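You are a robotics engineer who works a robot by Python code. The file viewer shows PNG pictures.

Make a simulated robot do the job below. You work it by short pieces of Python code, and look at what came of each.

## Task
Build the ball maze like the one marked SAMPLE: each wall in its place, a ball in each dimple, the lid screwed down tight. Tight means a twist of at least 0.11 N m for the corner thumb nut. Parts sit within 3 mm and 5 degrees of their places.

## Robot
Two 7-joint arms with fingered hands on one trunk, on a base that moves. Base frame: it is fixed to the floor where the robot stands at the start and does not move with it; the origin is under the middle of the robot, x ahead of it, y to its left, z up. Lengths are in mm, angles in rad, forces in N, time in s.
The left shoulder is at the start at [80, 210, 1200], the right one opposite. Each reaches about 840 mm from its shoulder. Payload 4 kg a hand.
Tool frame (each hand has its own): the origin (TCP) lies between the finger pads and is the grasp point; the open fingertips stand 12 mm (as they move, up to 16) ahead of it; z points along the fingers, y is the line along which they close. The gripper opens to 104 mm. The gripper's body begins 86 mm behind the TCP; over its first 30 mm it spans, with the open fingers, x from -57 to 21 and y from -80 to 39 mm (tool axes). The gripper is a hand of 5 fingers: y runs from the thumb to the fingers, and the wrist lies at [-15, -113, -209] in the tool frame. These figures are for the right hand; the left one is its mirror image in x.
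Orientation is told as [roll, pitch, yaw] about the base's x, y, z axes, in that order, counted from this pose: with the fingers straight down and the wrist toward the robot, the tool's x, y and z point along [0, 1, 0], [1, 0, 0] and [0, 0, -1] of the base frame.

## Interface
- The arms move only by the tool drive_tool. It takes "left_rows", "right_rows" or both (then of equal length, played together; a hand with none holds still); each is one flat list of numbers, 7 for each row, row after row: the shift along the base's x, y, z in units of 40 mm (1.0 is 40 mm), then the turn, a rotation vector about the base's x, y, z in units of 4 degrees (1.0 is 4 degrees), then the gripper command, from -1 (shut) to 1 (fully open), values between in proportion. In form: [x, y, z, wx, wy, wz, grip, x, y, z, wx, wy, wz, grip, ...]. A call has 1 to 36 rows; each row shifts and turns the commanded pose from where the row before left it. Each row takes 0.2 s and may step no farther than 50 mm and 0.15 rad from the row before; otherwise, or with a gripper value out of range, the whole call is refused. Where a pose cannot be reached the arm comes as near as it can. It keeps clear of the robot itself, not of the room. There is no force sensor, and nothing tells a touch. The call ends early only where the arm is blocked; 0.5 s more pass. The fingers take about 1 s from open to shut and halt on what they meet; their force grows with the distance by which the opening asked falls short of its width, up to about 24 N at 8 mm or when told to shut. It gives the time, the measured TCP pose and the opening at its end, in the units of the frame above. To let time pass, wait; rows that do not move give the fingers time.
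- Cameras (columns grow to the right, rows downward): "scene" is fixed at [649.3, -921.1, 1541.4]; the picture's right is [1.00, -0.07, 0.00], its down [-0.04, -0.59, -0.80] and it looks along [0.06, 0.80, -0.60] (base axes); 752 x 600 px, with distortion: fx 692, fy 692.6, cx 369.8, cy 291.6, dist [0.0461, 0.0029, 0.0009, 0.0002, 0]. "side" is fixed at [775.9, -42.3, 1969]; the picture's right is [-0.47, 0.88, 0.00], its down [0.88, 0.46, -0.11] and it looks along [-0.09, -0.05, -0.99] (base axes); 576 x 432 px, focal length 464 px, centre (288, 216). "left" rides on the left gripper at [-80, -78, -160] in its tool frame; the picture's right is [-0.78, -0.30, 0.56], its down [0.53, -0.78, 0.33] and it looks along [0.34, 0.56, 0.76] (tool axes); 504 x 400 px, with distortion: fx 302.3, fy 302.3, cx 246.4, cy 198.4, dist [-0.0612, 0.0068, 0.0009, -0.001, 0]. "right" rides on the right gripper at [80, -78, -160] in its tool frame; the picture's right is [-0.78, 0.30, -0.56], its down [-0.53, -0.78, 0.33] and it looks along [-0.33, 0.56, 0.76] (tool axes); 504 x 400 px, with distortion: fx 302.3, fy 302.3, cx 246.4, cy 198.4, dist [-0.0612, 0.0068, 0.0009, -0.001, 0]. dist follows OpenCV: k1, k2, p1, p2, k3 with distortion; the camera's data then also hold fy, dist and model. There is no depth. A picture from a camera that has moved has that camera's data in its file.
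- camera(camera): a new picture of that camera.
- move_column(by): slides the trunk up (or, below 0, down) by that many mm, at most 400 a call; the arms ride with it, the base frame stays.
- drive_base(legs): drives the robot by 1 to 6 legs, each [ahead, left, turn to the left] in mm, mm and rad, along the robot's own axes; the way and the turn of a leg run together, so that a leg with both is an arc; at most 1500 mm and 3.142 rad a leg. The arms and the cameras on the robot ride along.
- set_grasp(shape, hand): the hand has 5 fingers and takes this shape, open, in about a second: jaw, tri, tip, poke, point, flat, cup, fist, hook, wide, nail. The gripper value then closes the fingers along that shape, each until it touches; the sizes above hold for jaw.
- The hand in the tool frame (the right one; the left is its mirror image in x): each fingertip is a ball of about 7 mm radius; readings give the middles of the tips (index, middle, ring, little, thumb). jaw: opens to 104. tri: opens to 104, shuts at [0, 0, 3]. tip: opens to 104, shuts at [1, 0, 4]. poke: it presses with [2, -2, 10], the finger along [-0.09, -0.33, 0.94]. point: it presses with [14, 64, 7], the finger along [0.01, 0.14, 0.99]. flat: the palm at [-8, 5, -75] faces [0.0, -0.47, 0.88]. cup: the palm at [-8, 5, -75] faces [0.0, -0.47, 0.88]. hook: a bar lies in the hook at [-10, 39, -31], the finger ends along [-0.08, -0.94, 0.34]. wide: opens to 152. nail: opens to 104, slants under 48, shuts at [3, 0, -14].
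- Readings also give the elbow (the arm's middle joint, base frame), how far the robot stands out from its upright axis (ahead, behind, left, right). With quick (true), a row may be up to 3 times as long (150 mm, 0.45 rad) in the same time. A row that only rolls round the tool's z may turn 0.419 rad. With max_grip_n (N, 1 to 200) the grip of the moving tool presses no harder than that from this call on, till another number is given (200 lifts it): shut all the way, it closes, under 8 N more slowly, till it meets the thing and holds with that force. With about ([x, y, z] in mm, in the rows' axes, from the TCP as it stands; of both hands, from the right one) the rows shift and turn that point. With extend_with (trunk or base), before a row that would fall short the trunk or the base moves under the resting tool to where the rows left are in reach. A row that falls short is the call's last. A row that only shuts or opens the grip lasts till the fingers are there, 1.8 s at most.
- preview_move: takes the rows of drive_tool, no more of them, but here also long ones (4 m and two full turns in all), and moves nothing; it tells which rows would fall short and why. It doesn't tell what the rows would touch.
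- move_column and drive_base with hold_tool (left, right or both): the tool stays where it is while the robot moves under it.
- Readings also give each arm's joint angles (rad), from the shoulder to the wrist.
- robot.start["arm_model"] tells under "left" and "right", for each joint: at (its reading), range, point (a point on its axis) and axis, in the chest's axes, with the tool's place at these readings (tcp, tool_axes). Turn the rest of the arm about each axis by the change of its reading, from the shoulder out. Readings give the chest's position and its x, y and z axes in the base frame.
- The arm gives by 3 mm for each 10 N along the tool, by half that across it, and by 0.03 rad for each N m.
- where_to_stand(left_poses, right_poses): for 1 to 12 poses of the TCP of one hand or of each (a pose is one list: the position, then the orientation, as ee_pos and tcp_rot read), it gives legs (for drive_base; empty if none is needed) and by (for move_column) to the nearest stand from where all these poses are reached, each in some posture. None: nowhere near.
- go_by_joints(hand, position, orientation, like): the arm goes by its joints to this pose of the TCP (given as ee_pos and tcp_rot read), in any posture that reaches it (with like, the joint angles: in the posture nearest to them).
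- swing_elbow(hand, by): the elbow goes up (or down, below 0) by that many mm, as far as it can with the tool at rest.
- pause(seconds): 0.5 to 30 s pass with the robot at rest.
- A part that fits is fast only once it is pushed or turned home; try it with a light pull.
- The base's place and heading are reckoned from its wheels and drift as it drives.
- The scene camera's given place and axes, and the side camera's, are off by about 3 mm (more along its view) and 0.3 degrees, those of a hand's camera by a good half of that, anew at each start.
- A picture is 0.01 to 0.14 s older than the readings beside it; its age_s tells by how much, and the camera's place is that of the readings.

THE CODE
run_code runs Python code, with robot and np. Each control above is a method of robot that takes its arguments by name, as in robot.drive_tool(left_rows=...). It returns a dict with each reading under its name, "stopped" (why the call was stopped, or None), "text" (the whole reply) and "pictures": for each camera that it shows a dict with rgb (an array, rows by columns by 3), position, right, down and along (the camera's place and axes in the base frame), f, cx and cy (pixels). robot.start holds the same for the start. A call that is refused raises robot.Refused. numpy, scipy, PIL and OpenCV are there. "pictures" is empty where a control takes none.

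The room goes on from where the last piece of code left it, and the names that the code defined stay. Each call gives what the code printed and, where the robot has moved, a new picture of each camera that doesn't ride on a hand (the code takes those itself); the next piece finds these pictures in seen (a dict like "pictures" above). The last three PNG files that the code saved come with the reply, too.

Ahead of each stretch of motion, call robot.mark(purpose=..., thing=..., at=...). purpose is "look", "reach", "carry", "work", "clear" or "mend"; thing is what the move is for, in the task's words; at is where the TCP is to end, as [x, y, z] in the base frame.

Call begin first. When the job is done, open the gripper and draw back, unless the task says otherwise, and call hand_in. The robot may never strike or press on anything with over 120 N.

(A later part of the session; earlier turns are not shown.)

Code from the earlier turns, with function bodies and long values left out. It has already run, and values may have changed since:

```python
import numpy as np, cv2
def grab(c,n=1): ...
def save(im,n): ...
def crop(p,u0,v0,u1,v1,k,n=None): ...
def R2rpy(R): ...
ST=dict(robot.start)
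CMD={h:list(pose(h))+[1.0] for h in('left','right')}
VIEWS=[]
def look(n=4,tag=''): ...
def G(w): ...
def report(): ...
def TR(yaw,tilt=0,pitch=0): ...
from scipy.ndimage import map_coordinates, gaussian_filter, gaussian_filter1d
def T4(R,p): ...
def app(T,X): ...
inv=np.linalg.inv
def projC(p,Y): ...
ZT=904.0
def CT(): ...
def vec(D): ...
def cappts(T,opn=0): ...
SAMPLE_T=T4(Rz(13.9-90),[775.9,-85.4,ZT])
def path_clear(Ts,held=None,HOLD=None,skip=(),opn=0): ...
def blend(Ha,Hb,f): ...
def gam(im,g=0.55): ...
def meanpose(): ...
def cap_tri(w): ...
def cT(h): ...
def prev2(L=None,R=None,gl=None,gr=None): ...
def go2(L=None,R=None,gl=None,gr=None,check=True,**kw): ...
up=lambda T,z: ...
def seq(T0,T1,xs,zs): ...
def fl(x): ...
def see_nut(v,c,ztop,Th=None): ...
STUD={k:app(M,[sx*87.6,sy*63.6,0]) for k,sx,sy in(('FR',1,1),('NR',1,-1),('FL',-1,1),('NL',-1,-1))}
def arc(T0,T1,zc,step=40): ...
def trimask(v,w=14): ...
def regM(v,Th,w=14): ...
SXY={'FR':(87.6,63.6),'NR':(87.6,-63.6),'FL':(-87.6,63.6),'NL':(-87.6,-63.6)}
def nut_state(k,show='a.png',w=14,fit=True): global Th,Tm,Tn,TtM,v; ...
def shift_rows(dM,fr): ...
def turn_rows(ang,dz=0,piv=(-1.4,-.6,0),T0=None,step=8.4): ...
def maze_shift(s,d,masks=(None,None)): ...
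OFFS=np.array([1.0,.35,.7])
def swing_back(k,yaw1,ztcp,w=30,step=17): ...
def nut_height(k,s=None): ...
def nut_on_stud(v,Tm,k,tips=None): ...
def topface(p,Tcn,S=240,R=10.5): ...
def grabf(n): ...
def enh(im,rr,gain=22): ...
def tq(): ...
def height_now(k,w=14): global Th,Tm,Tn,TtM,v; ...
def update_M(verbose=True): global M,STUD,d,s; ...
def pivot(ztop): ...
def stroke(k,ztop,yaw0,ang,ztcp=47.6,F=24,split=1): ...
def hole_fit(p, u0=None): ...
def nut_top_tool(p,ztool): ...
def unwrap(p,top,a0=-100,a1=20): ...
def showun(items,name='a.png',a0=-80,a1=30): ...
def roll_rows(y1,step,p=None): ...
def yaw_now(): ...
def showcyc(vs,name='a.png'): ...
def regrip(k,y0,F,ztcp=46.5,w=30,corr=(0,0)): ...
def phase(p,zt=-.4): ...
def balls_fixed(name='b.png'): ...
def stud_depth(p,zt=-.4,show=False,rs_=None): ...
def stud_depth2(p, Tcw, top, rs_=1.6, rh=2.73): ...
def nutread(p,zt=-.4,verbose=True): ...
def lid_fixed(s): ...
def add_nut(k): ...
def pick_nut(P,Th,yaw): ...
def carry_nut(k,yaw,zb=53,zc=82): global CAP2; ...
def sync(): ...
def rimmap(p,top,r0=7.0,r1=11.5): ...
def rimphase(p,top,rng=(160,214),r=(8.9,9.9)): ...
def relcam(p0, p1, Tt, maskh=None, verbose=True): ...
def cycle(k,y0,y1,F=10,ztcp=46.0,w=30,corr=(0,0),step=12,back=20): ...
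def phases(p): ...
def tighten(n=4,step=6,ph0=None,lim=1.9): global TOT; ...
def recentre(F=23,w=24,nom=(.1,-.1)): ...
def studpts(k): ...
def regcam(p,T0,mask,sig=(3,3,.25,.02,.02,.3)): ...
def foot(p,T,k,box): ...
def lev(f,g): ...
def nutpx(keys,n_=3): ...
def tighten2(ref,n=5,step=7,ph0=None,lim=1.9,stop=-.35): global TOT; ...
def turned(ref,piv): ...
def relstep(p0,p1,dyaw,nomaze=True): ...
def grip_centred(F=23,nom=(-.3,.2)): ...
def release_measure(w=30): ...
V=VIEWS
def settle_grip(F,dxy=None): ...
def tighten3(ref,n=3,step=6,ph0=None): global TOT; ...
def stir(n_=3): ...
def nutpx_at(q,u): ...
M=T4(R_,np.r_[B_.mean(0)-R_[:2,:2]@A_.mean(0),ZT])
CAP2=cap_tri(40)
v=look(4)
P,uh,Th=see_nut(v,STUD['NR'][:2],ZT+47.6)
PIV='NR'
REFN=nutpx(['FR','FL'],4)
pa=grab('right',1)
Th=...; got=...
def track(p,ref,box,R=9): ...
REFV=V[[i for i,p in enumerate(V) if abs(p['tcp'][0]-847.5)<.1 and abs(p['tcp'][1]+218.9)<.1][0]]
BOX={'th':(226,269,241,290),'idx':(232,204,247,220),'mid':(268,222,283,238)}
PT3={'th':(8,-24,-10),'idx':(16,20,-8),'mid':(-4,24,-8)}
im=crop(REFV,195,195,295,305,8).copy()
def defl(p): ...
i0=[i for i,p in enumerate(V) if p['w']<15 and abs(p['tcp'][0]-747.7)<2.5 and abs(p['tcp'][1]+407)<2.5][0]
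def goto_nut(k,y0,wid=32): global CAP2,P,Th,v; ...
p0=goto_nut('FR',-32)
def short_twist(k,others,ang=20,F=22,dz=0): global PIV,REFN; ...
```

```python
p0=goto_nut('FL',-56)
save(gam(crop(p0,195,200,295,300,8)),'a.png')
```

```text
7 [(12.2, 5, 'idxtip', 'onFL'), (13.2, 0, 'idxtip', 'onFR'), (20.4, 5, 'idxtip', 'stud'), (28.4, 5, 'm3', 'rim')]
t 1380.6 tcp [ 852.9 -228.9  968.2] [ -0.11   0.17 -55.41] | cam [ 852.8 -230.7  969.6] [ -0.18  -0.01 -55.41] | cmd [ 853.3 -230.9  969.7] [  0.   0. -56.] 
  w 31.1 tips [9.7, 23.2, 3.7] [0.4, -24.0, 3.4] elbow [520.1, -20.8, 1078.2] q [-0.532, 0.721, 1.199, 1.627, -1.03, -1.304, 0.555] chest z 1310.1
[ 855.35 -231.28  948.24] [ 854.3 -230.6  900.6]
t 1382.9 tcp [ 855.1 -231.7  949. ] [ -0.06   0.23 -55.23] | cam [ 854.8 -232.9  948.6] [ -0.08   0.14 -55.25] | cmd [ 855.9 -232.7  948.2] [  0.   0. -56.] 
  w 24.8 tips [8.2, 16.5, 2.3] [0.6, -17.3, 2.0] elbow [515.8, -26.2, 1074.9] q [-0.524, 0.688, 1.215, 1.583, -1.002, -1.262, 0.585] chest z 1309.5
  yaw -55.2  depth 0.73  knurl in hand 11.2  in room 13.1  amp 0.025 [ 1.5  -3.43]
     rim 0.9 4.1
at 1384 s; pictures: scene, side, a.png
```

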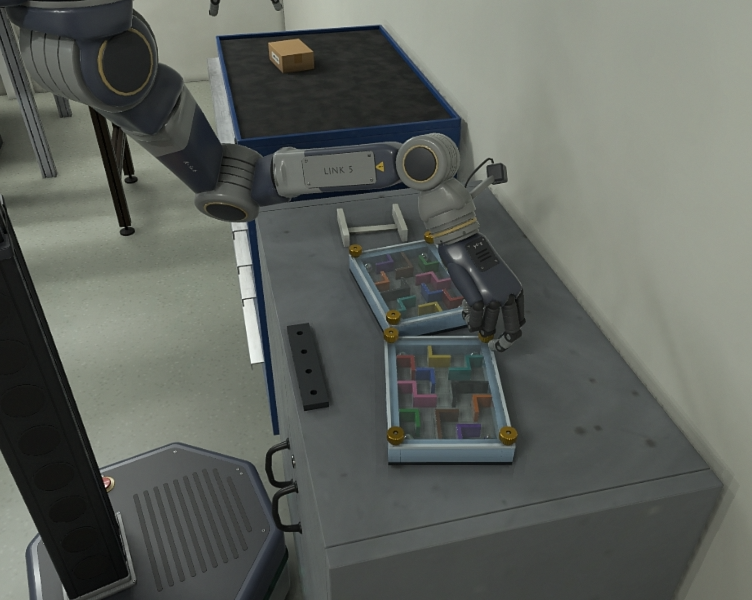

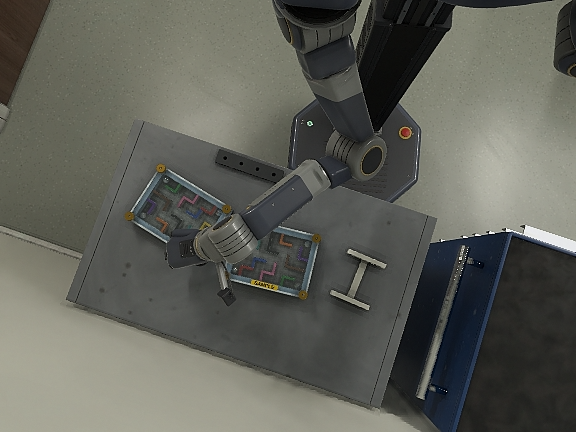

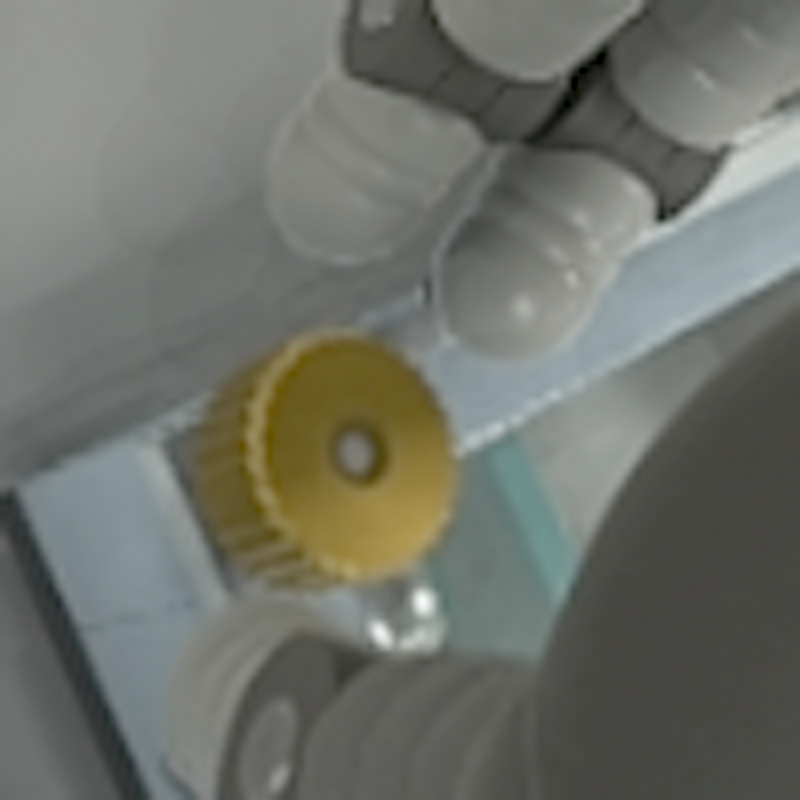

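```python
T=cT('right').copy(); T[:3,3]+=T[:3,:3]@np.array([1.1,-2.6,1.4]); go2(None,[blend(cT('right'),T,.7),T]); report()
p0=look(4); r_,a=phases(p0); t=r_[2]
if np.hypot(t[0],t[1])<1.4: res=short_twist('FL',['NR','FR'],20,22)
```

```text
t 1386.4 tcp [ 854.2 -231.2  946.7] [ -0.11   0.29 -55.46] | cam [ 855.  -231.7  947.4] [ -0.15   0.18 -55.43] | cmd [ 855.4 -230.   946.8] [  0.   0. -56.] 
  w 27.2 tips [9.2, 20.0, 4.0] [-0.5, -21.6, 3.7] elbow [514.0, -24.1, 1076.4] q [-0.532, 0.684, 1.216, 1.585, -1.005, -1.262, 0.593] chest z 1309.0
  yaw -55.5  depth 0.46  knurl in hand 10.5  in room 12.6  amp 0.026 [ 0.39 -0.14]
     rim 4.4 2.4
t 1389.8 yaw cmd -56.0 lag 0.64 tcp-cmd [-1.1 -0.1  1.3] w 10.6 [[10.0, 10.9, 4.0], [-8.7, 11.8, 3.7], [1.6, -13.2, 2.2]]
t 1391.0 yaw cmd -76.0 lag 0.49 tcp-cmd [0.  1.  0.5] w 9.8 [[10.0, 10.9, 4.0], [-9.1, 12.7, 3.1], [-1.3, -13.6, 1.2]]
t 1392.8 yaw cmd -76.0 lag 0.53 tcp-cmd [-1.1 -1.5  1. ] w 28.3 [[9.1, 21.0, 4.1], [-9.0, 21.1, 4.2], [-0.2, -23.0, 2.8]]
     maze turned -0.00 deg {'NR': [-0.0, -0.1], 'FR': [-0.0, -0.0]}
th   0.1  -0.1 idx   0.8  -1.1 mid  -0.0   0.6  twist 0.2
th  -0.9   0.3 idx   0.8  -1.5 mid   0.2   0.7  twist 1.5
move mm [-1.23 -1.04  0.8 ] turn deg [0.038 0.17  0.084] n 75329 far 25943 -> torque -0.049
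  yaw -75.6  depth 0.74  knurl in hand 3.5  in room 12.5  amp 0.041 [ 0.86 -0.38]
     rim 7.8 8.7
at 1395 s; pictures: scene, side, a.png
```

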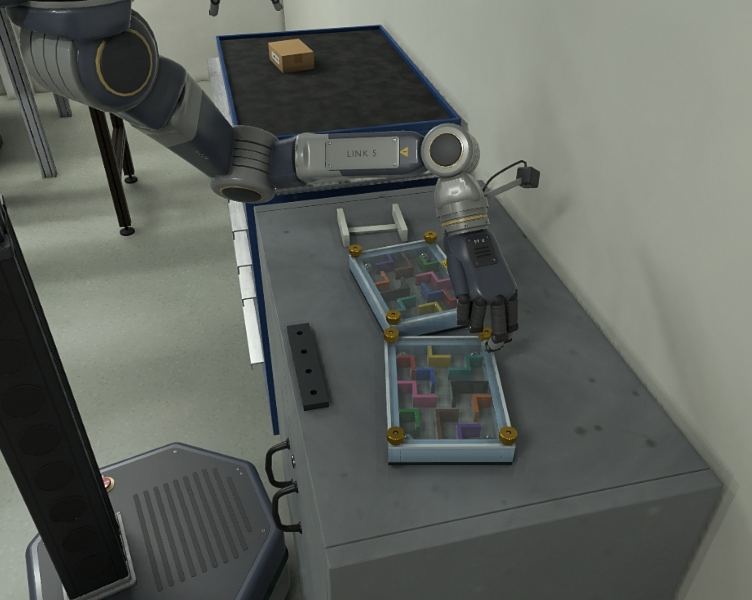

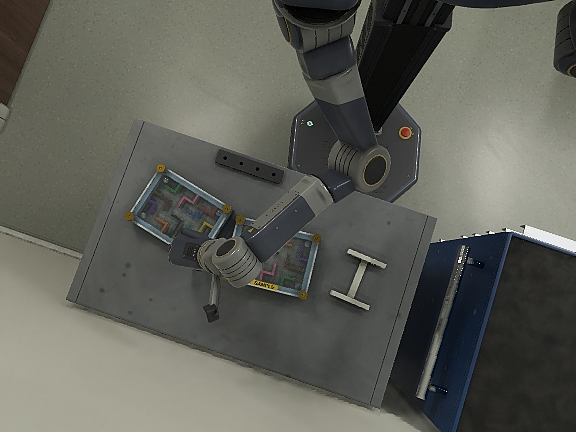

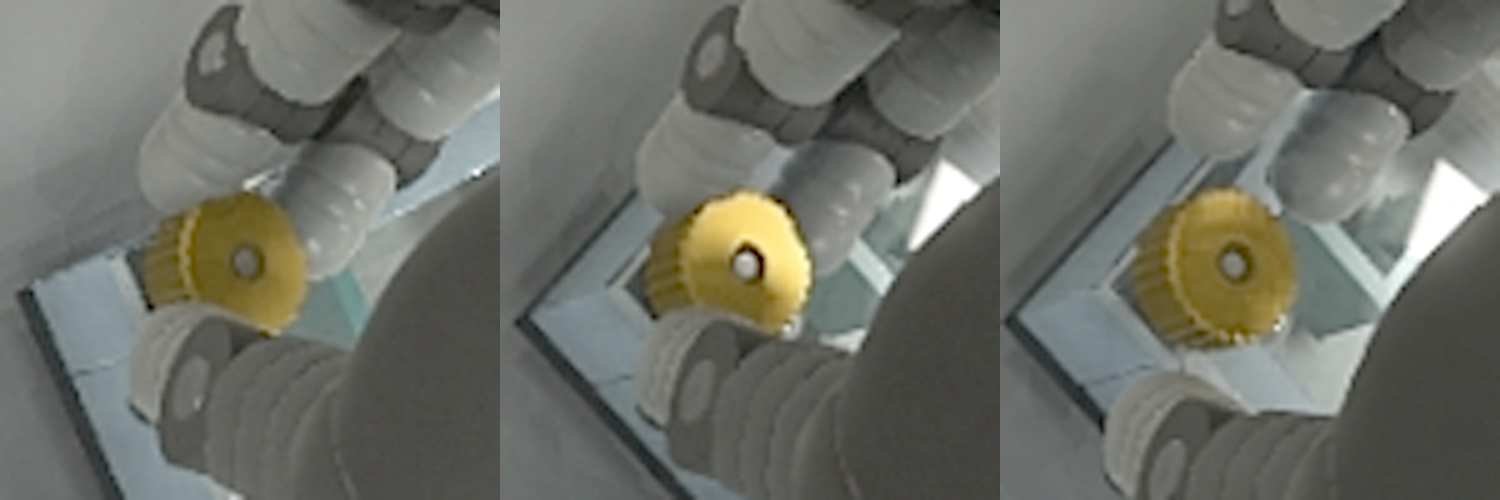

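```python
res=short_twist('FL',['NR','FR'],12.5,22)
```

```text
t 1397.7 yaw cmd -76.0 lag 0.54 tcp-cmd [-0.7 -1.3  0.7] w 13.0 [[9.8, 12.6, 3.7], [-8.4, 10.9, 3.1], [0.1, -13.7, 1.9]]
t 1399.1 yaw cmd -88.5 lag 0.72 tcp-cmd [-0.2 -0.6  1.4] w 9.9 [[10.7, 9.5, 3.4], [-8.6, 11.4, 4.7], [-0.7, -13.3, 1.7]]
t 1400.9 yaw cmd -88.5 lag 0.67 tcp-cmd [-1.  -1.   1.5] w 28.6 [[8.5, 20.9, 4.3], [-9.9, 20.9, 4.1], [0.0, -22.0, 2.9]]
     maze turned -0.00 deg {'NR': [-0.0, -0.0], 'FR': [-0.0, 0.0]}
th  -0.3  -1.1 idx   0.4  -0.6 mid  -0.5  -0.3  twist 0.2
th  -1.4  -0.1 idx   1.4  -1.7 mid   0.3   0.2  twist 2.3
move mm [-0.83  0.07  0.17] turn deg [ 0.108  0.033 -0.047] n 77849 far 29453 -> torque 0.027
  yaw -87.8  depth 0.73  knurl in hand 11.5  in room 6.1  amp 0.059 [0.36 0.33]
     rim 1.9 7.8
at 1403 s; pictures: scene, side, a.png
```

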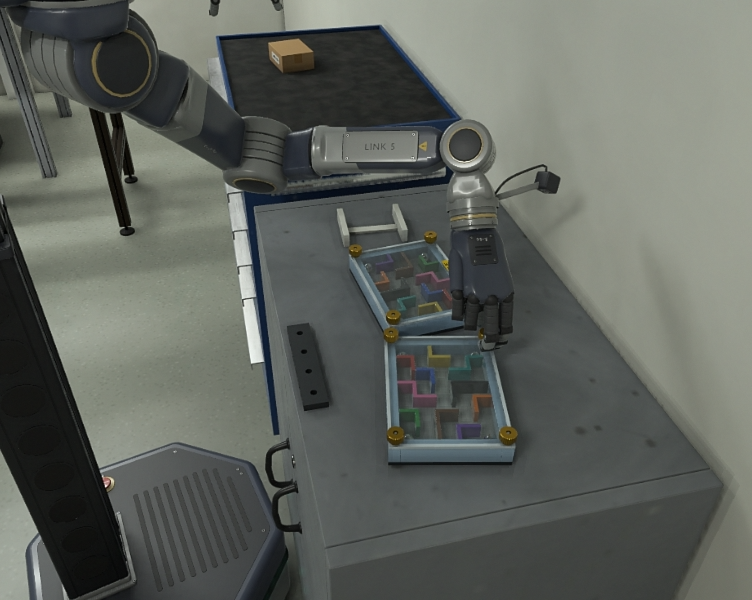

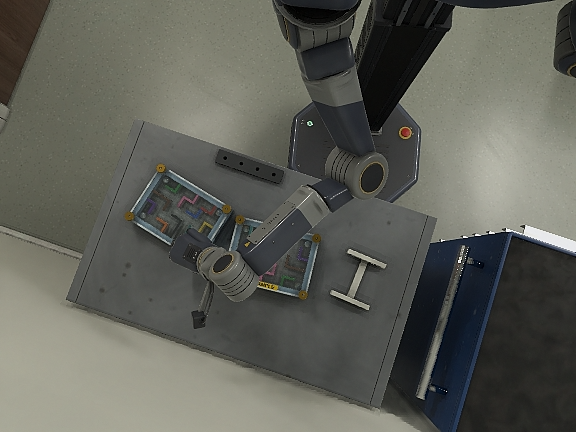

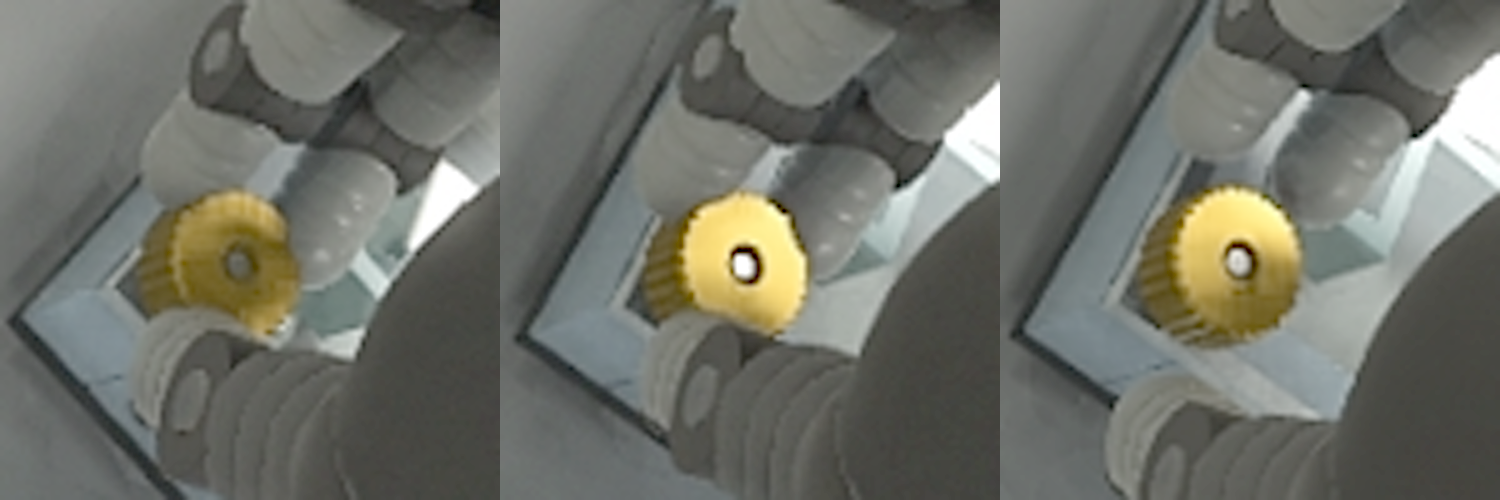

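```python
def short_twist(k,others,ang=28,F=22,dz=0,y0=None):
    global PIV,REFN
    robot.mark(purpose='work',thing='corner thumb nut',at=[float(x) for x in CMD['right'][0]])
    PIV=k; REFN=nutpx(others,4)
    if y0 is not None: go2(None,roll_rows(y0,18,CMD['right'][0]+[0,0,.3])); p0=look(4)
    else: p0=VIEWS[-1]
    r0,a0=phases(p0); t=r0[2]
    if np.hypot(t[0]-.1,t[1])>1.2:
        T=cT('right').copy(); T[:3,3]+=T[:3,:3]@np.array([t[0]-.1,t[1],0])*.9; go2(None,[T])
    y0=yaw_now(); go2(None,[cT('right')],None,[-1],check=False,max_grip_n=F); w0=ST['right_grip_width']; tq()
    pa=grab('right',1); got=[]
    if 8.5<w0<13.8:
        p_=CMD['right'][0]+[0,0,-.3]; fr=(.25,.75,1) if ang<22 else(.17,.5,.83,1)
        go2(None,[T4(TR(y0-ang*f),p_) for f in fr],check=False); tq(); got=[grab('right',1)]
    go2(None,[cT('right')],None,[G(28)],check=False); tq(); pU=look(5); turned(REFN,None)
    save(gam(np.hstack([crop(q,195,200,295,300,5) for q in [pa]+got+[pU]])),'a.png')
    for q in [pa]+got:
        o=defl(q); print(' '.join('%s %5.1f %5.1f'%(k,*o[k][0]) for k in o),' twist %.1f'%((o['idx'][0][0]+o['mid'][0][0])/2-o['th'][0][0]))
    for q in got: relcam2(q,pU,meanpose())
    r1,a1=phases(pU); print('PHASE CHANGE side %.1f rim %.1f'%((r1[1]-r0[1]+2)%13.33-2,(a1[0]-a0[0]+2)%13.33-2)); return pa,got,pU
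res=short_twist('FL',['NR','FR'],28,22,y0=-68)
```

```text
yaw -67.6  depth 0.57  knurl in hand 5.4  in room 6.3  amp 0.033 [0.07 0.2 ]
     rim 6.4 4.2
t 1408.7 yaw cmd -68.0 lag 0.31 tcp-cmd [-1.3 -0.2  0.4] w 10.5 [[9.0, 10.8, 4.2], [-9.4, 11.9, 2.9], [-0.9, -14.2, 3.6]]
t 1410.3 yaw cmd -96.0 lag 0.31 tcp-cmd [-0.5 -1.   0.9] w 9.4 [[9.8, 9.7, 3.5], [-8.6, 13.5, 4.4], [-2.0, -13.5, 2.1]]
t 1412.1 yaw cmd -96.0 lag 0.53 tcp-cmd [-1.1 -1.   1. ] w 29.0 [[10.0, 20.2, 4.5], [-8.7, 22.1, 4.7], [-0.1, -22.3, 3.4]]
     maze turned -0.18 deg {'NR': [-1.1, -0.7], 'FR': [-0.9, 0.8]}
th  -1.0  -1.1 idx   0.2  -1.1 mid  -0.5  -0.3  twist 0.8
th  -2.1  -0.4 idx   0.7  -3.4 mid   1.0   0.8  twist 2.9
move mm [-1.19  0.25 -0.14] turn deg [0.155 0.068 0.136] n 76848 far 29988 -> torque -0.079
  yaw -95.5  depth 0.95  knurl in hand 10.6  in room 12.8  amp 0.083 [-2.47  0.31]
     rim 8.9 5.2
PHASE CHANGE side 6.5 rim 2.5
at 1415 s; pictures: scene, side, a.png
```

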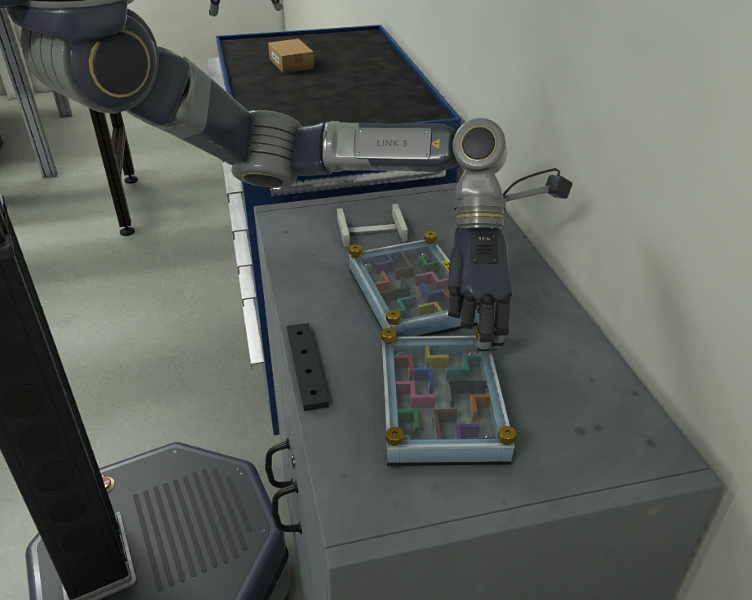

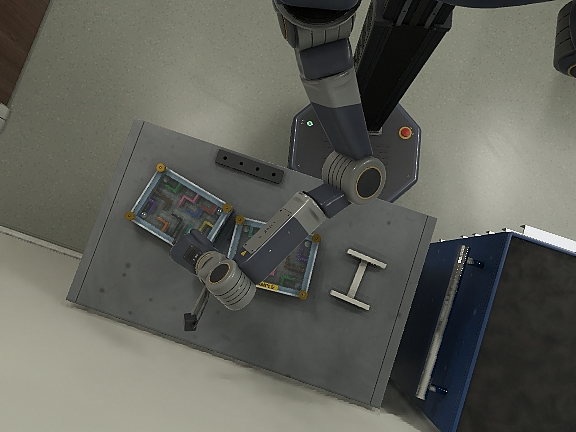

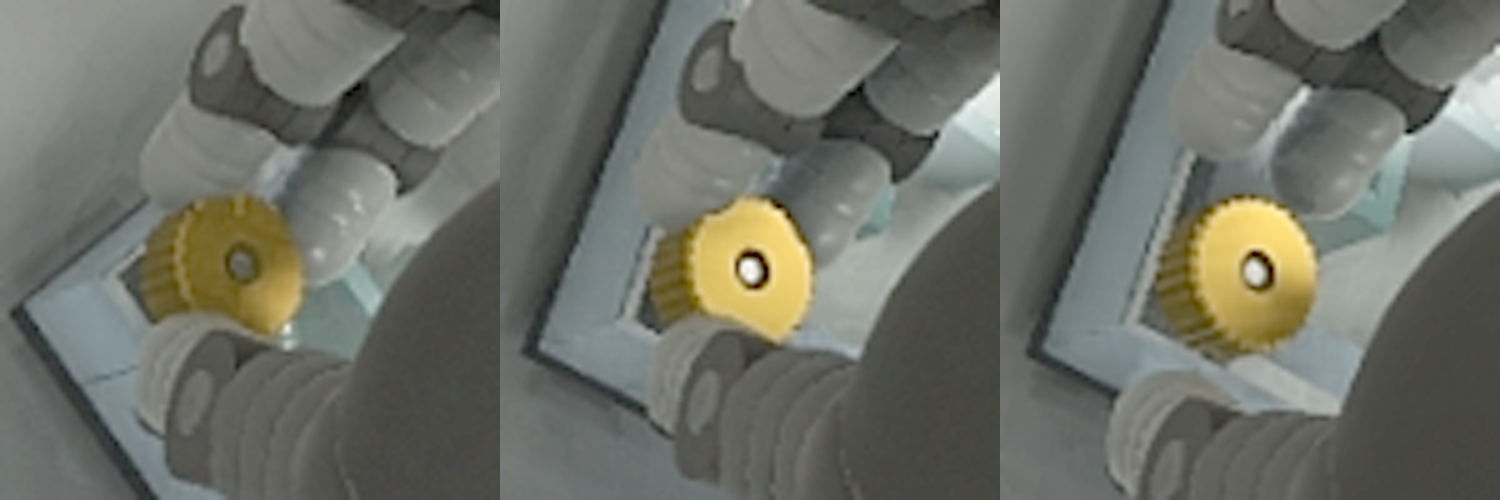

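```python
def gauge(q):
    o=defl(q); return (-o['th'][0][0]+o['idx'][0]@[.77,-.63]+o['mid'][0]@[.8,.6])/3
update_M(); sync(); print(vec(M).round(2))
t=nutread(VIEWS[-1],verbose=False)[2]; CMD_shift=cT('right')[:3,:3]@np.array([t[0]-.1,t[1],0])*.9
robot.mark(purpose='work',thing='corner thumb nut',at=[float(x) for x in CMD['right'][0]+CMD_shift])
go2(None,roll_rows(-72,18,CMD['right'][0]+CMD_shift+[0,0,.3])); look(4)
res=short_twist('FL',['NR','FR'],20,22); print('gauge',[round(gauge(q),2) for q in [res[0]]+res[1]])
```

```text
maze shift [ 0.56 -2.39  0.54] [0.08 0.07 0.07] 0.19
[ 782.29 -313.51  900.64   -0.     -0.    -93.39]
  yaw -71.1  depth 0.66  knurl in hand 8.8  in room 13.2  amp 0.043 [-0.75 -0.55]
     rim 1.7 5.9
t 1424.7 yaw cmd -72.0 lag 0.75 tcp-cmd [-0.2 -0.8  1. ] w 12.6 [[9.3, 11.2, 4.8], [-8.4, 11.7, 2.9], [-1.3, -14.9, 2.3]]
t 1426.1 yaw cmd -92.0 lag 0.63 tcp-cmd [ 0.1 -1.2  1.4] w 11.4 [[8.8, 8.1, 3.4], [-9.3, 13.0, 3.8], [-1.0, -14.1, 1.5]]
t 1428.3 yaw cmd -92.0 lag 0.61 tcp-cmd [-0.3 -1.4  2.4] w 28.7 [[8.7, 20.8, 4.3], [-10.0, 21.0, 3.9], [0.4, -21.6, 3.0]]
     maze turned -0.10 deg {'NR': [-0.6, -0.5], 'FR': [-0.6, -0.3]}
th  -0.8  -1.9 idx   0.3  -1.4 mid   0.2   0.5  twist 1.0
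th  -1.4  -1.6 idx  -0.0  -2.2 mid   1.2   0.3  twist 2.0
move mm [-0.51 -0.41  0.17] turn deg [0.029 0.083 0.046] n 77889 far 29823 -> torque -0.027
  yaw -91.4  depth 0.80  knurl in hand 1.9  in room 13.3  amp 0.055 [-1.48 -0.95]
     rim 9.6 6.3
PHASE CHANGE side 0.0 rim 7.9
gauge [np.float64(0.77), np.float64(1.28)]
at 1431 s; pictures: scene, side, a.png
```

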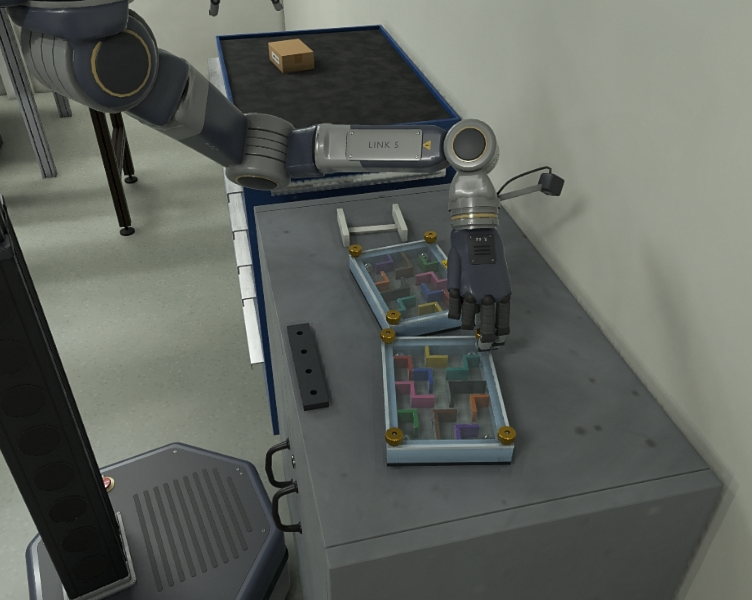

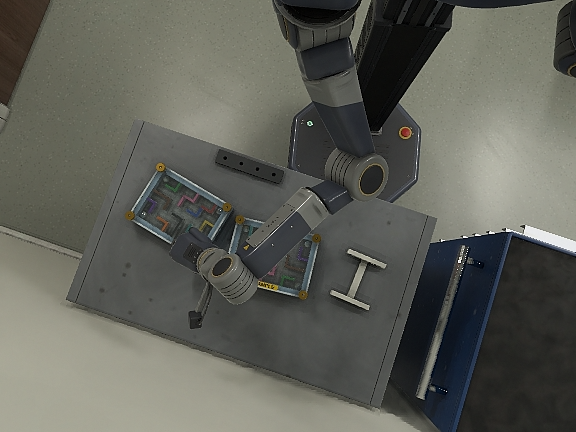

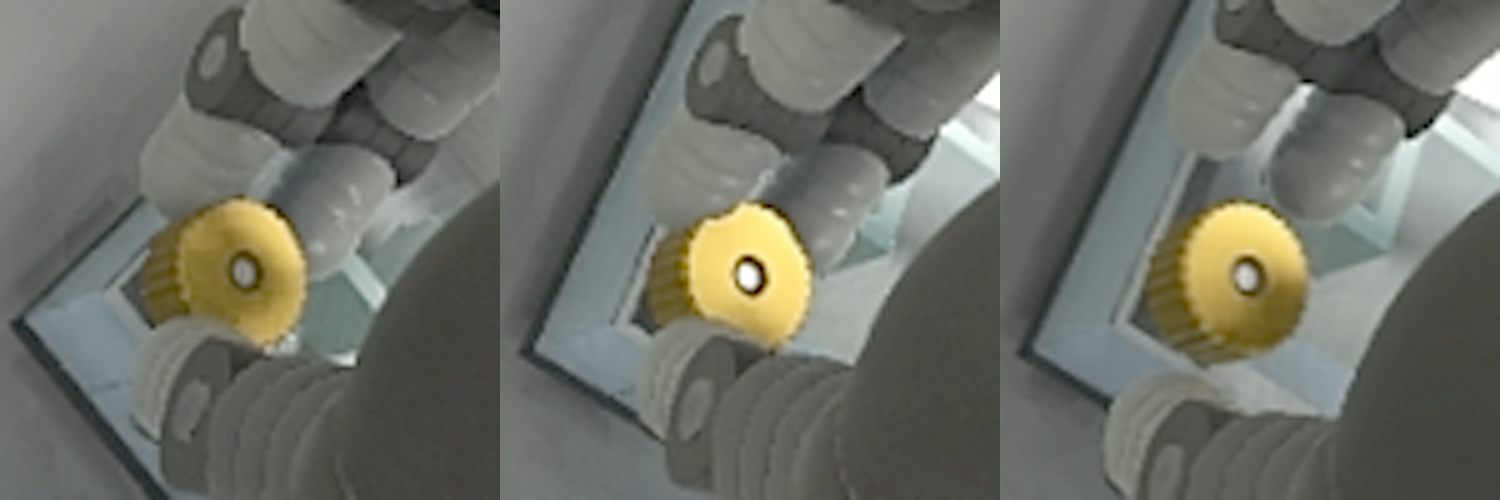

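```python
update_M(); sync(); print(vec(M).round(2),{k:STUD[k][:2].round(1) for k in STUD})
sn=app(SAMPLE_T,[*SXY['NR'],0])[:2]; print(sn,np.linalg.norm(sn-STUD['NL'][:2]))
def snut_gap(T,w):
    global CAP2; CAP2=cap_tri(w); best=1e9
    for X,r in cappts(T,0):
        dr=np.maximum(np.linalg.norm(X[:,:2]-sn,axis=1)-9.5,0); dz=np.maximum(X[:,2]-ZT-48,0); best=min(best,(np.hypot(dr,dz)-r).min())
    return round(float(best),1)
print([(y,snut_gap(T4(TR(y),np.r_[STUD['NL'][:2],ZT+46.5]),30)) for y in range(-80,30,10)])
pN=np.r_[STUD['NL'][:2],ZT+46]; print(prev2(None,[up(cT('right'),30),T4(TR(-25),pN+[0,0,25]),T4(TR(-25),pN),T4(TR(-55),pN)]).split('\n')[0])
```

```text
maze shift [ 0.73 -0.75 -0.07] [0.08 0.07 0.07] 0.18
[ 781.62 -313.9   900.64   -0.     -0.    -93.31] {'FR': array([ 840.1, -405. ]), 'NR': array([ 713.1, -397.7]), 'FL': array([ 850.2, -230.1]), 'NL': array([ 723.2, -222.8])}
[ 735.20640829 -185.71326729] 38.97054720353072
[(-80, 2.5), (-70, 6.8), (-60, 11.3), (-50, 15.4), (-40, 19.4), (-30, 23.3), (-20, 21.8), (-10, 17.8), (0, 13.7), (10, 9.7), (20, 5.3)]
every row is in reach
at 1437 s; pictures: scene, side
```

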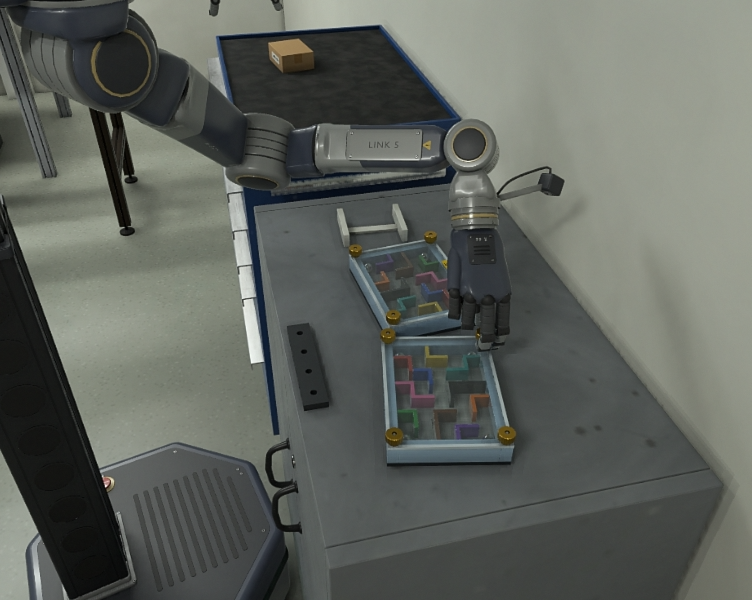

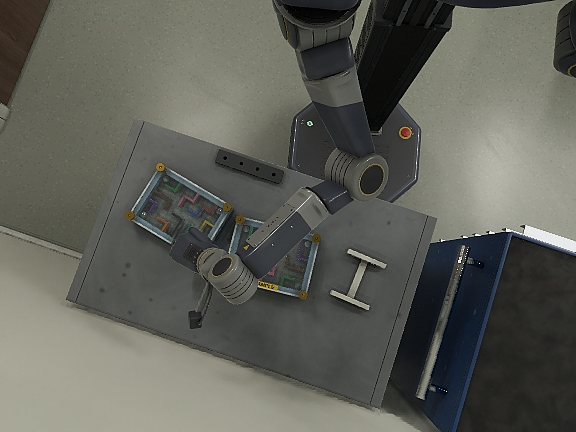

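```python
p0=goto_nut('NL',-28)
save(gam(crop(p0,175,180,315,320,6)),'a.png')
```

```text
11 [(12.4, 9, 'm3', 'onNL'), (14.0, 0, 'm3', 'onFL'), (20.1, 7, 'thumbtip', 'snut'), (20.7, 9, 'm3', 'stud')]
t 1439.3 tcp [ 720.6 -222.6  971.4] [ -0.06  -0.23 -27.44] | cam [ 722.4 -222.4  970.9] [  0.06  -0.17 -27.37] | cmd [ 722.2 -223.1  969.7] [  0.   0. -28.] 
  w 32.6 tips [9.0, 23.3, 3.6] [0.1, -23.4, 3.2] elbow [370.1, -68.2, 1034.9] q [-1.4, 0.382, 1.998, 2.204, -0.421, -1.361, 0.058] chest z 1310.4
[ 723.31 -223.58  948.24] [ 723.2 -222.8  900.6]
t 1441.6 tcp [ 724.9 -223.7  946.8] [  0.11  -0.11 -27.73] | cam [ 724.2 -224.5  948.2] [ -0.07  -0.13 -27.58] | cmd [ 725.  -223.5  946. ] [  0.   0. -28.] 
  w 25.3 tips [8.8, 20.5, 4.3] [0.3, -22.1, 3.3] elbow [366.4, -62.0, 1042.6] q [-1.429, 0.422, 2.075, 2.145, -0.415, -1.258, 0.04] chest z 1310.4
  yaw -27.7  depth 0.87  knurl in hand 1.1  in room 2.2  amp 0.031 [ 0.7 -1.1]
     rim 12.2 4.8
at 1442 s; pictures: scene, side, a.png
```

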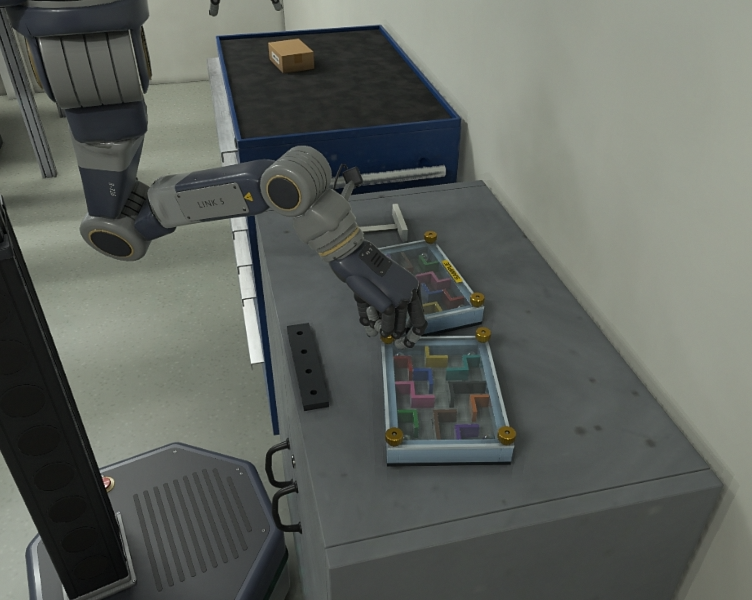

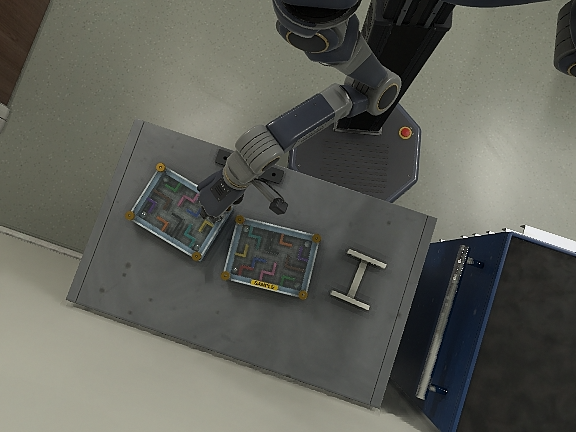

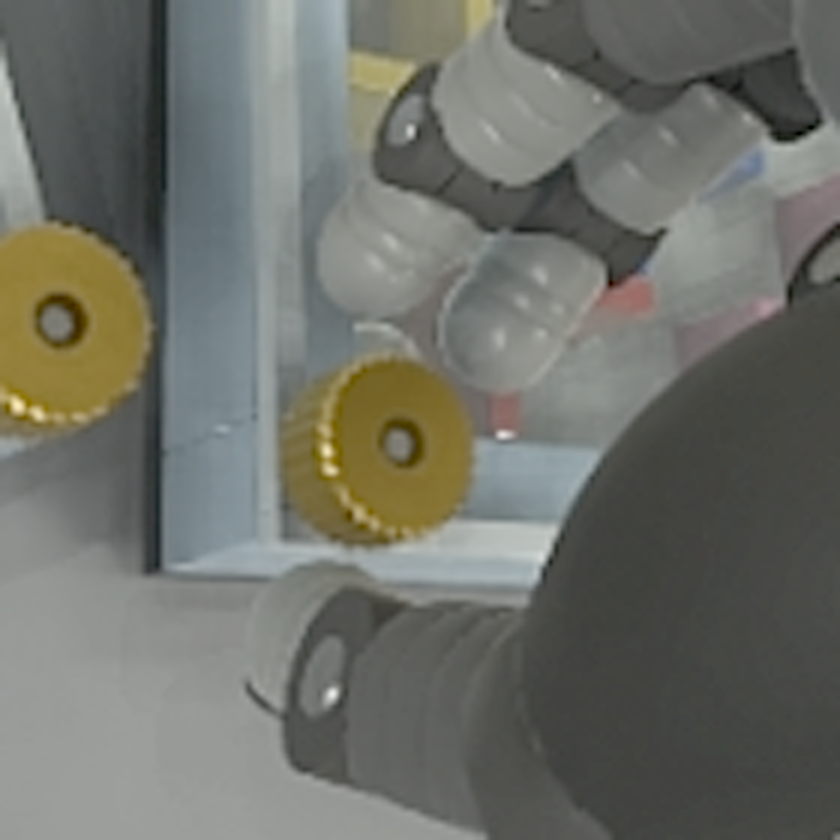

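```python
print(prev2(None,roll_rows(-56,10)).split('\n')[0])
assert prev2(None,roll_rows(-56,10)).startswith('every row')
res=short_twist('NL',['NR','FR'],28,22); print('gauge',[round(gauge(q),2) for q in [res[0]]+res[1]]); report()
```

```text
every row is in reach
  yaw -27.7  depth 0.87  knurl in hand 1.1  in room 2.2  amp 0.031 [ 0.7 -1.1]
     rim 12.2 4.8
t 1447.9 yaw cmd -28.0 lag 0.33 tcp-cmd [-1.  -0.7  1.1] w 9.5 [[9.8, 11.3, 4.0], [-9.0, 11.4, 3.3], [-0.3, -13.7, 2.6]]
t 1449.5 yaw cmd -56.0 lag 0.71 tcp-cmd [ 0.5 -0.3  0.7] w 8.9 [[8.7, 9.6, 4.3], [-9.9, 11.5, 3.4], [-5.2, -13.0, 1.9]]
t 1451.3 yaw cmd -56.0 lag 0.53 tcp-cmd [-0.6 -1.4  0.9] w 27.1 [[9.1, 22.2, 4.5], [-8.5, 21.1, 4.6], [-0.4, -22.1, 2.2]]
     maze turned -0.01 deg {'NR': [-0.0, -0.0], 'FR': [-0.0, -0.0]}
th  -0.8  -0.7 idx   0.8  -1.0 mid   0.4  -0.7  twist 1.4
th  -3.7   0.1 idx   0.4  -1.6 mid  -0.5  -0.3  twist 3.6
move mm [-0.39 -1.05 -0.07] turn deg [-0.063  0.047 -0.152] n 94491 far 19374 -> torque 0.088
  yaw -55.5  depth 0.57  knurl in hand 6.0  in room 8.2  amp 0.011 [-0.   -0.27]
     rim 12.0 9.0
PHASE CHANGE side 6.1 rim -0.2
gauge [np.float64(0.66), np.float64(1.46)]
t 1451.3 tcp [ 723.  -223.3  946.7] [ -0.34   0.   -55.52] | cam [ 724.6 -224.6  946.5] [ -0.32  -0.16 -55.42] | cmd [ 724.4 -222.6  945.7] [  0.   0. -56.] 
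  w 27.1 tips [9.1, 22.2, 4.5] [-0.4, -22.1, 2.2] elbow [387.4, -22.3, 1057.0] q [-1.253, 0.559, 1.803, 2.037, -0.922, -1.304, 0.586] chest z 1310.3
at 1456 s; pictures: scene, side, a.png
```

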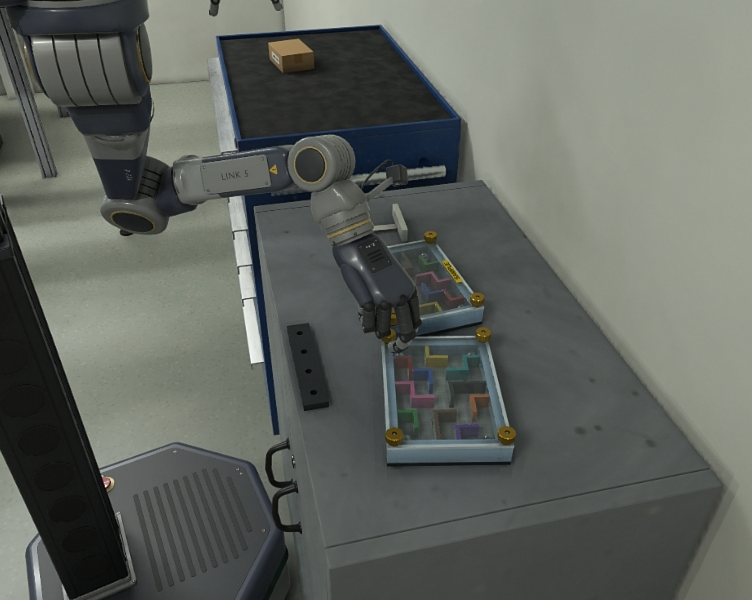

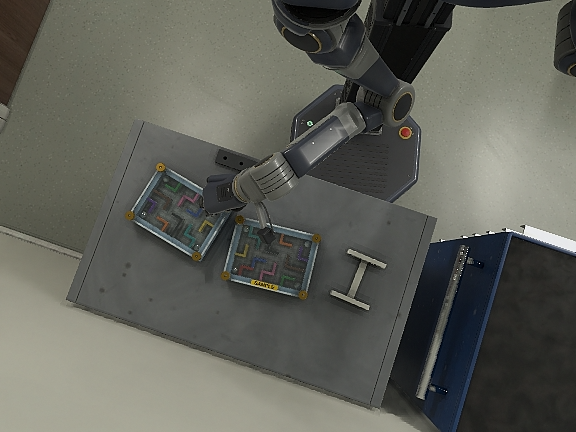

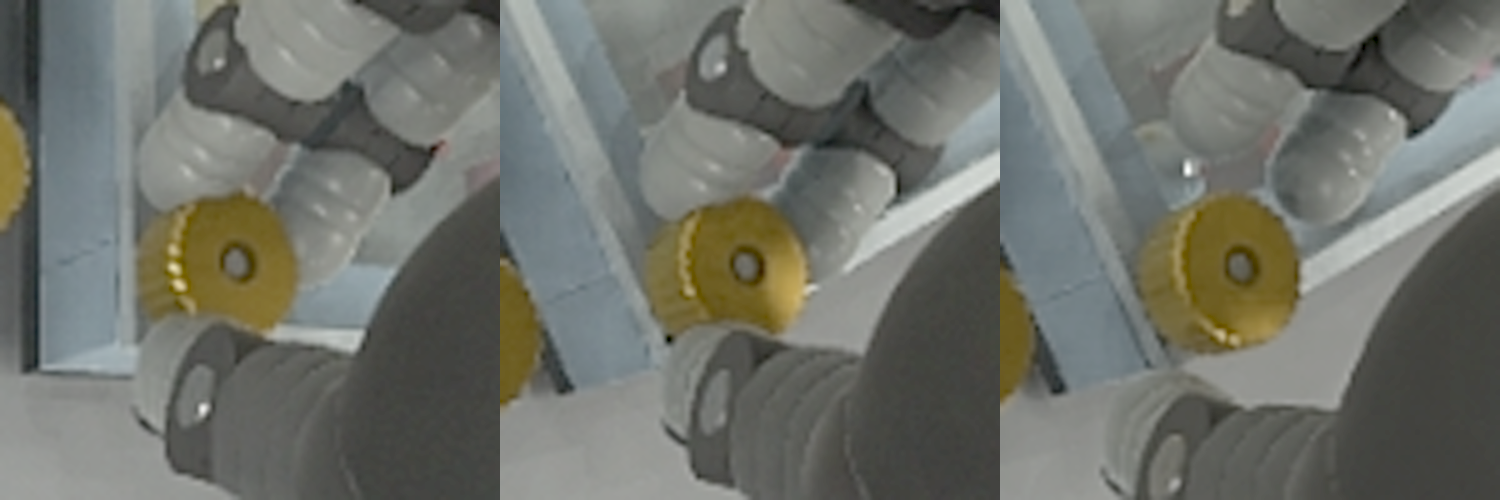

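```python
def sectors(p):
    r_=nutread(p,verbose=False); out=[rimphase(p,r_[2],rg) for rg in((110,165),(160,214),(200,250))]+[rimphase(p,r_[2],rg,(8.7,9.4)) for rg in((-100,-50),(-55,0),(-5,50))]
    return [(float(a),float(b)) for a,b in out]
print(sectors(p0)); print(sectors(res[2]))
p0=goto_nut('NR',-30)
save(gam(crop(p0,175,180,315,320,6)),'a.png')
```

```text
[(6.3, 3.2), (12.2, 4.8), (4.8, 4.6), (4.5, 14.7), (7.6, 29.3), (4.2, 7.9)]
[(12.1, 2.6), (12.0, 9.0), (1.5, 2.6), (3.8, 6.4), (3.6, 6.1), (3.3, 6.5)]
7 [(12.3, 0, 'thumbtip', 'onNL'), (12.5, 5, 'm3', 'onNR'), (14.9, 0, 'thumbtip', 'snut'), (20.0, 0, 'thumbtip', 'stud')]
t 1457.9 tcp [ 711.2 -398.2  972.1] [ -0.11   0.29 -29.22] | cam [ 710.9 -399.2  971.6] [ -0.15   0.17 -29.19] | cmd [ 712.1 -398.   969.7] [  0.   0. -30.] 
  w 30.1 tips [9.2, 22.8, 3.8] [-0.5, -23.9, 2.7] elbow [486.9, -131.7, 1024.3] q [-0.061, 0.318, 1.356, 2.018, -0.026, -1.503, -0.494] chest z 1311.0
[ 712.72 -396.9   948.24] [ 713.1 -397.7  900.6]
t 1460.2 tcp [ 713.2 -396.7  947.7] [ -0.06   0.29 -29.22] | cam [ 714.1 -396.8  946.9] [ -0.18   0.16 -29.36] | cmd [ 713.7 -396.3  945.5] [  0.   0. -30.] 
  w 27.1 tips [9.9, 21.3, 3.5] [-0.2, -22.1, 2.2] elbow [457.2, -134.9, 1018.3] q [-0.19, 0.22, 1.438, 1.972, 0.028, -1.405, -0.415] chest z 1311.0
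  yaw -29.2  depth 0.76  knurl in hand 10.9  in room 0.1  amp 0.025 [-0.62  0.2 ]
     rim 4.1 4.4
at 1461 s; pictures: scene, side, a.png
```

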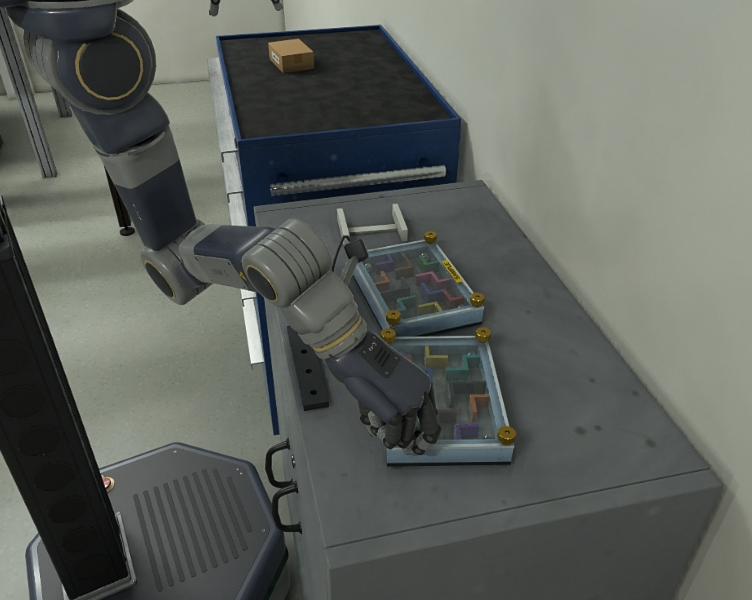

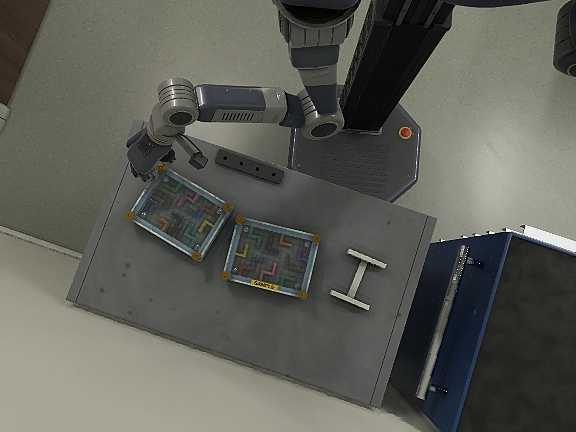

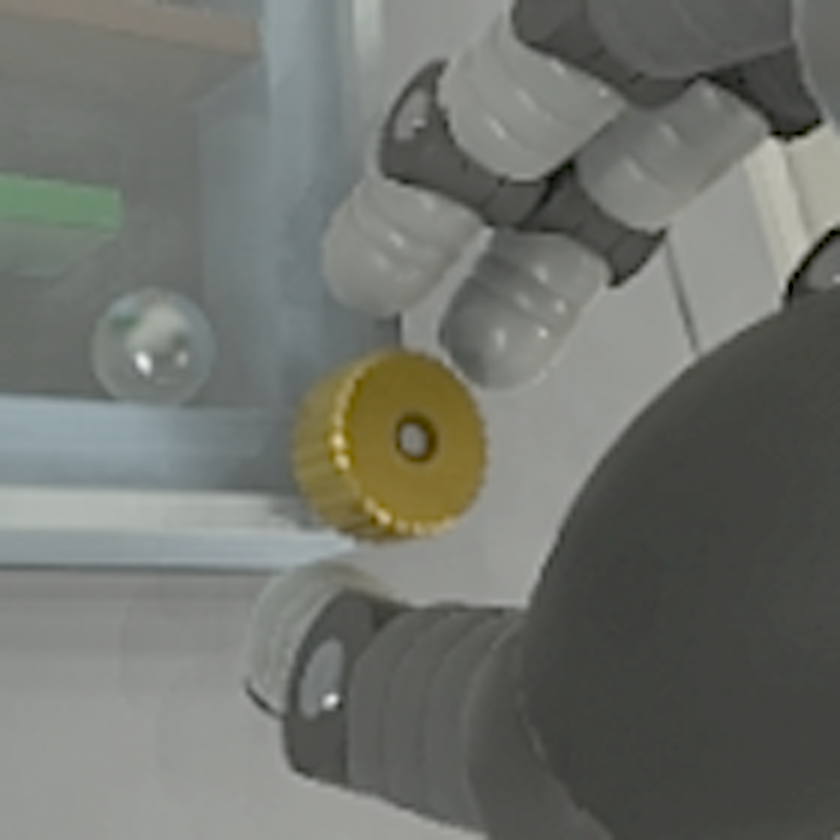

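```python
assert prev2(None,roll_rows(-58,10)).startswith('every row')
res=short_twist('NR',['FR','FL'],26,22); print('gauge',[round(gauge(q),2) for q in [res[0]]+res[1]])
print(sectors(p0)); print(sectors(res[2]))
```

```text
yaw -29.2  depth 0.76  knurl in hand 10.9  in room 0.1  amp 0.025 [-0.62  0.2 ]
     rim 4.1 4.4
t 1466.1 yaw cmd -30.0 lag 0.75 tcp-cmd [-1.2 -1.   1. ] w 13.1 [[8.7, 13.1, 3.5], [-9.7, 12.0, 4.1], [-1.1, -13.9, 3.3]]
t 1467.7 yaw cmd -56.0 lag 0.53 tcp-cmd [0.2 1.4 1.3] w 11.0 [[8.7, 11.6, 3.7], [-9.6, 12.7, 3.3], [-3.5, -12.3, 1.3]]
t 1469.5 yaw cmd -56.0 lag 0.44 tcp-cmd [ 0.3 -0.1  1. ] w 29.1 [[9.3, 20.3, 3.7], [-9.8, 21.0, 4.5], [-0.8, -22.1, 2.4]]
     maze turned -0.01 deg {'FR': [0.0, -0.0], 'FL': [0.0, -0.0]}
th  -1.0  -1.1 idx  -0.4   1.1 mid  -0.1   0.3  twist 0.7
th  -2.4   0.2 idx  -0.0  -0.6 mid  -1.6   1.0  twist 1.5
move mm [ 0.07 -1.9  -0.92] turn deg [-0.089  0.024 -0.103] n 86623 far 21981 -> torque 0.060
  yaw -55.6  depth 0.67  knurl in hand 12.6  in room 1.6  amp 0.022 [-1.28  0.56]
     rim 12.1 8.3
PHASE CHANGE side 1.5 rim 8.0
gauge [np.float64(0.02), np.float64(0.67)]
[(3.1, 5.5), (4.1, 4.4), (11.3, 4.3), (9.0, 9.6), (11.9, 14.5), (8.9, 6.3)]
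[(11.0, 10.2), (12.1, 8.3), (6.1, 6.6), (6.1, 7.1), (4.7, 7.0), (3.8, 4.6)]
at 1472 s; pictures: scene, side, a.png
```

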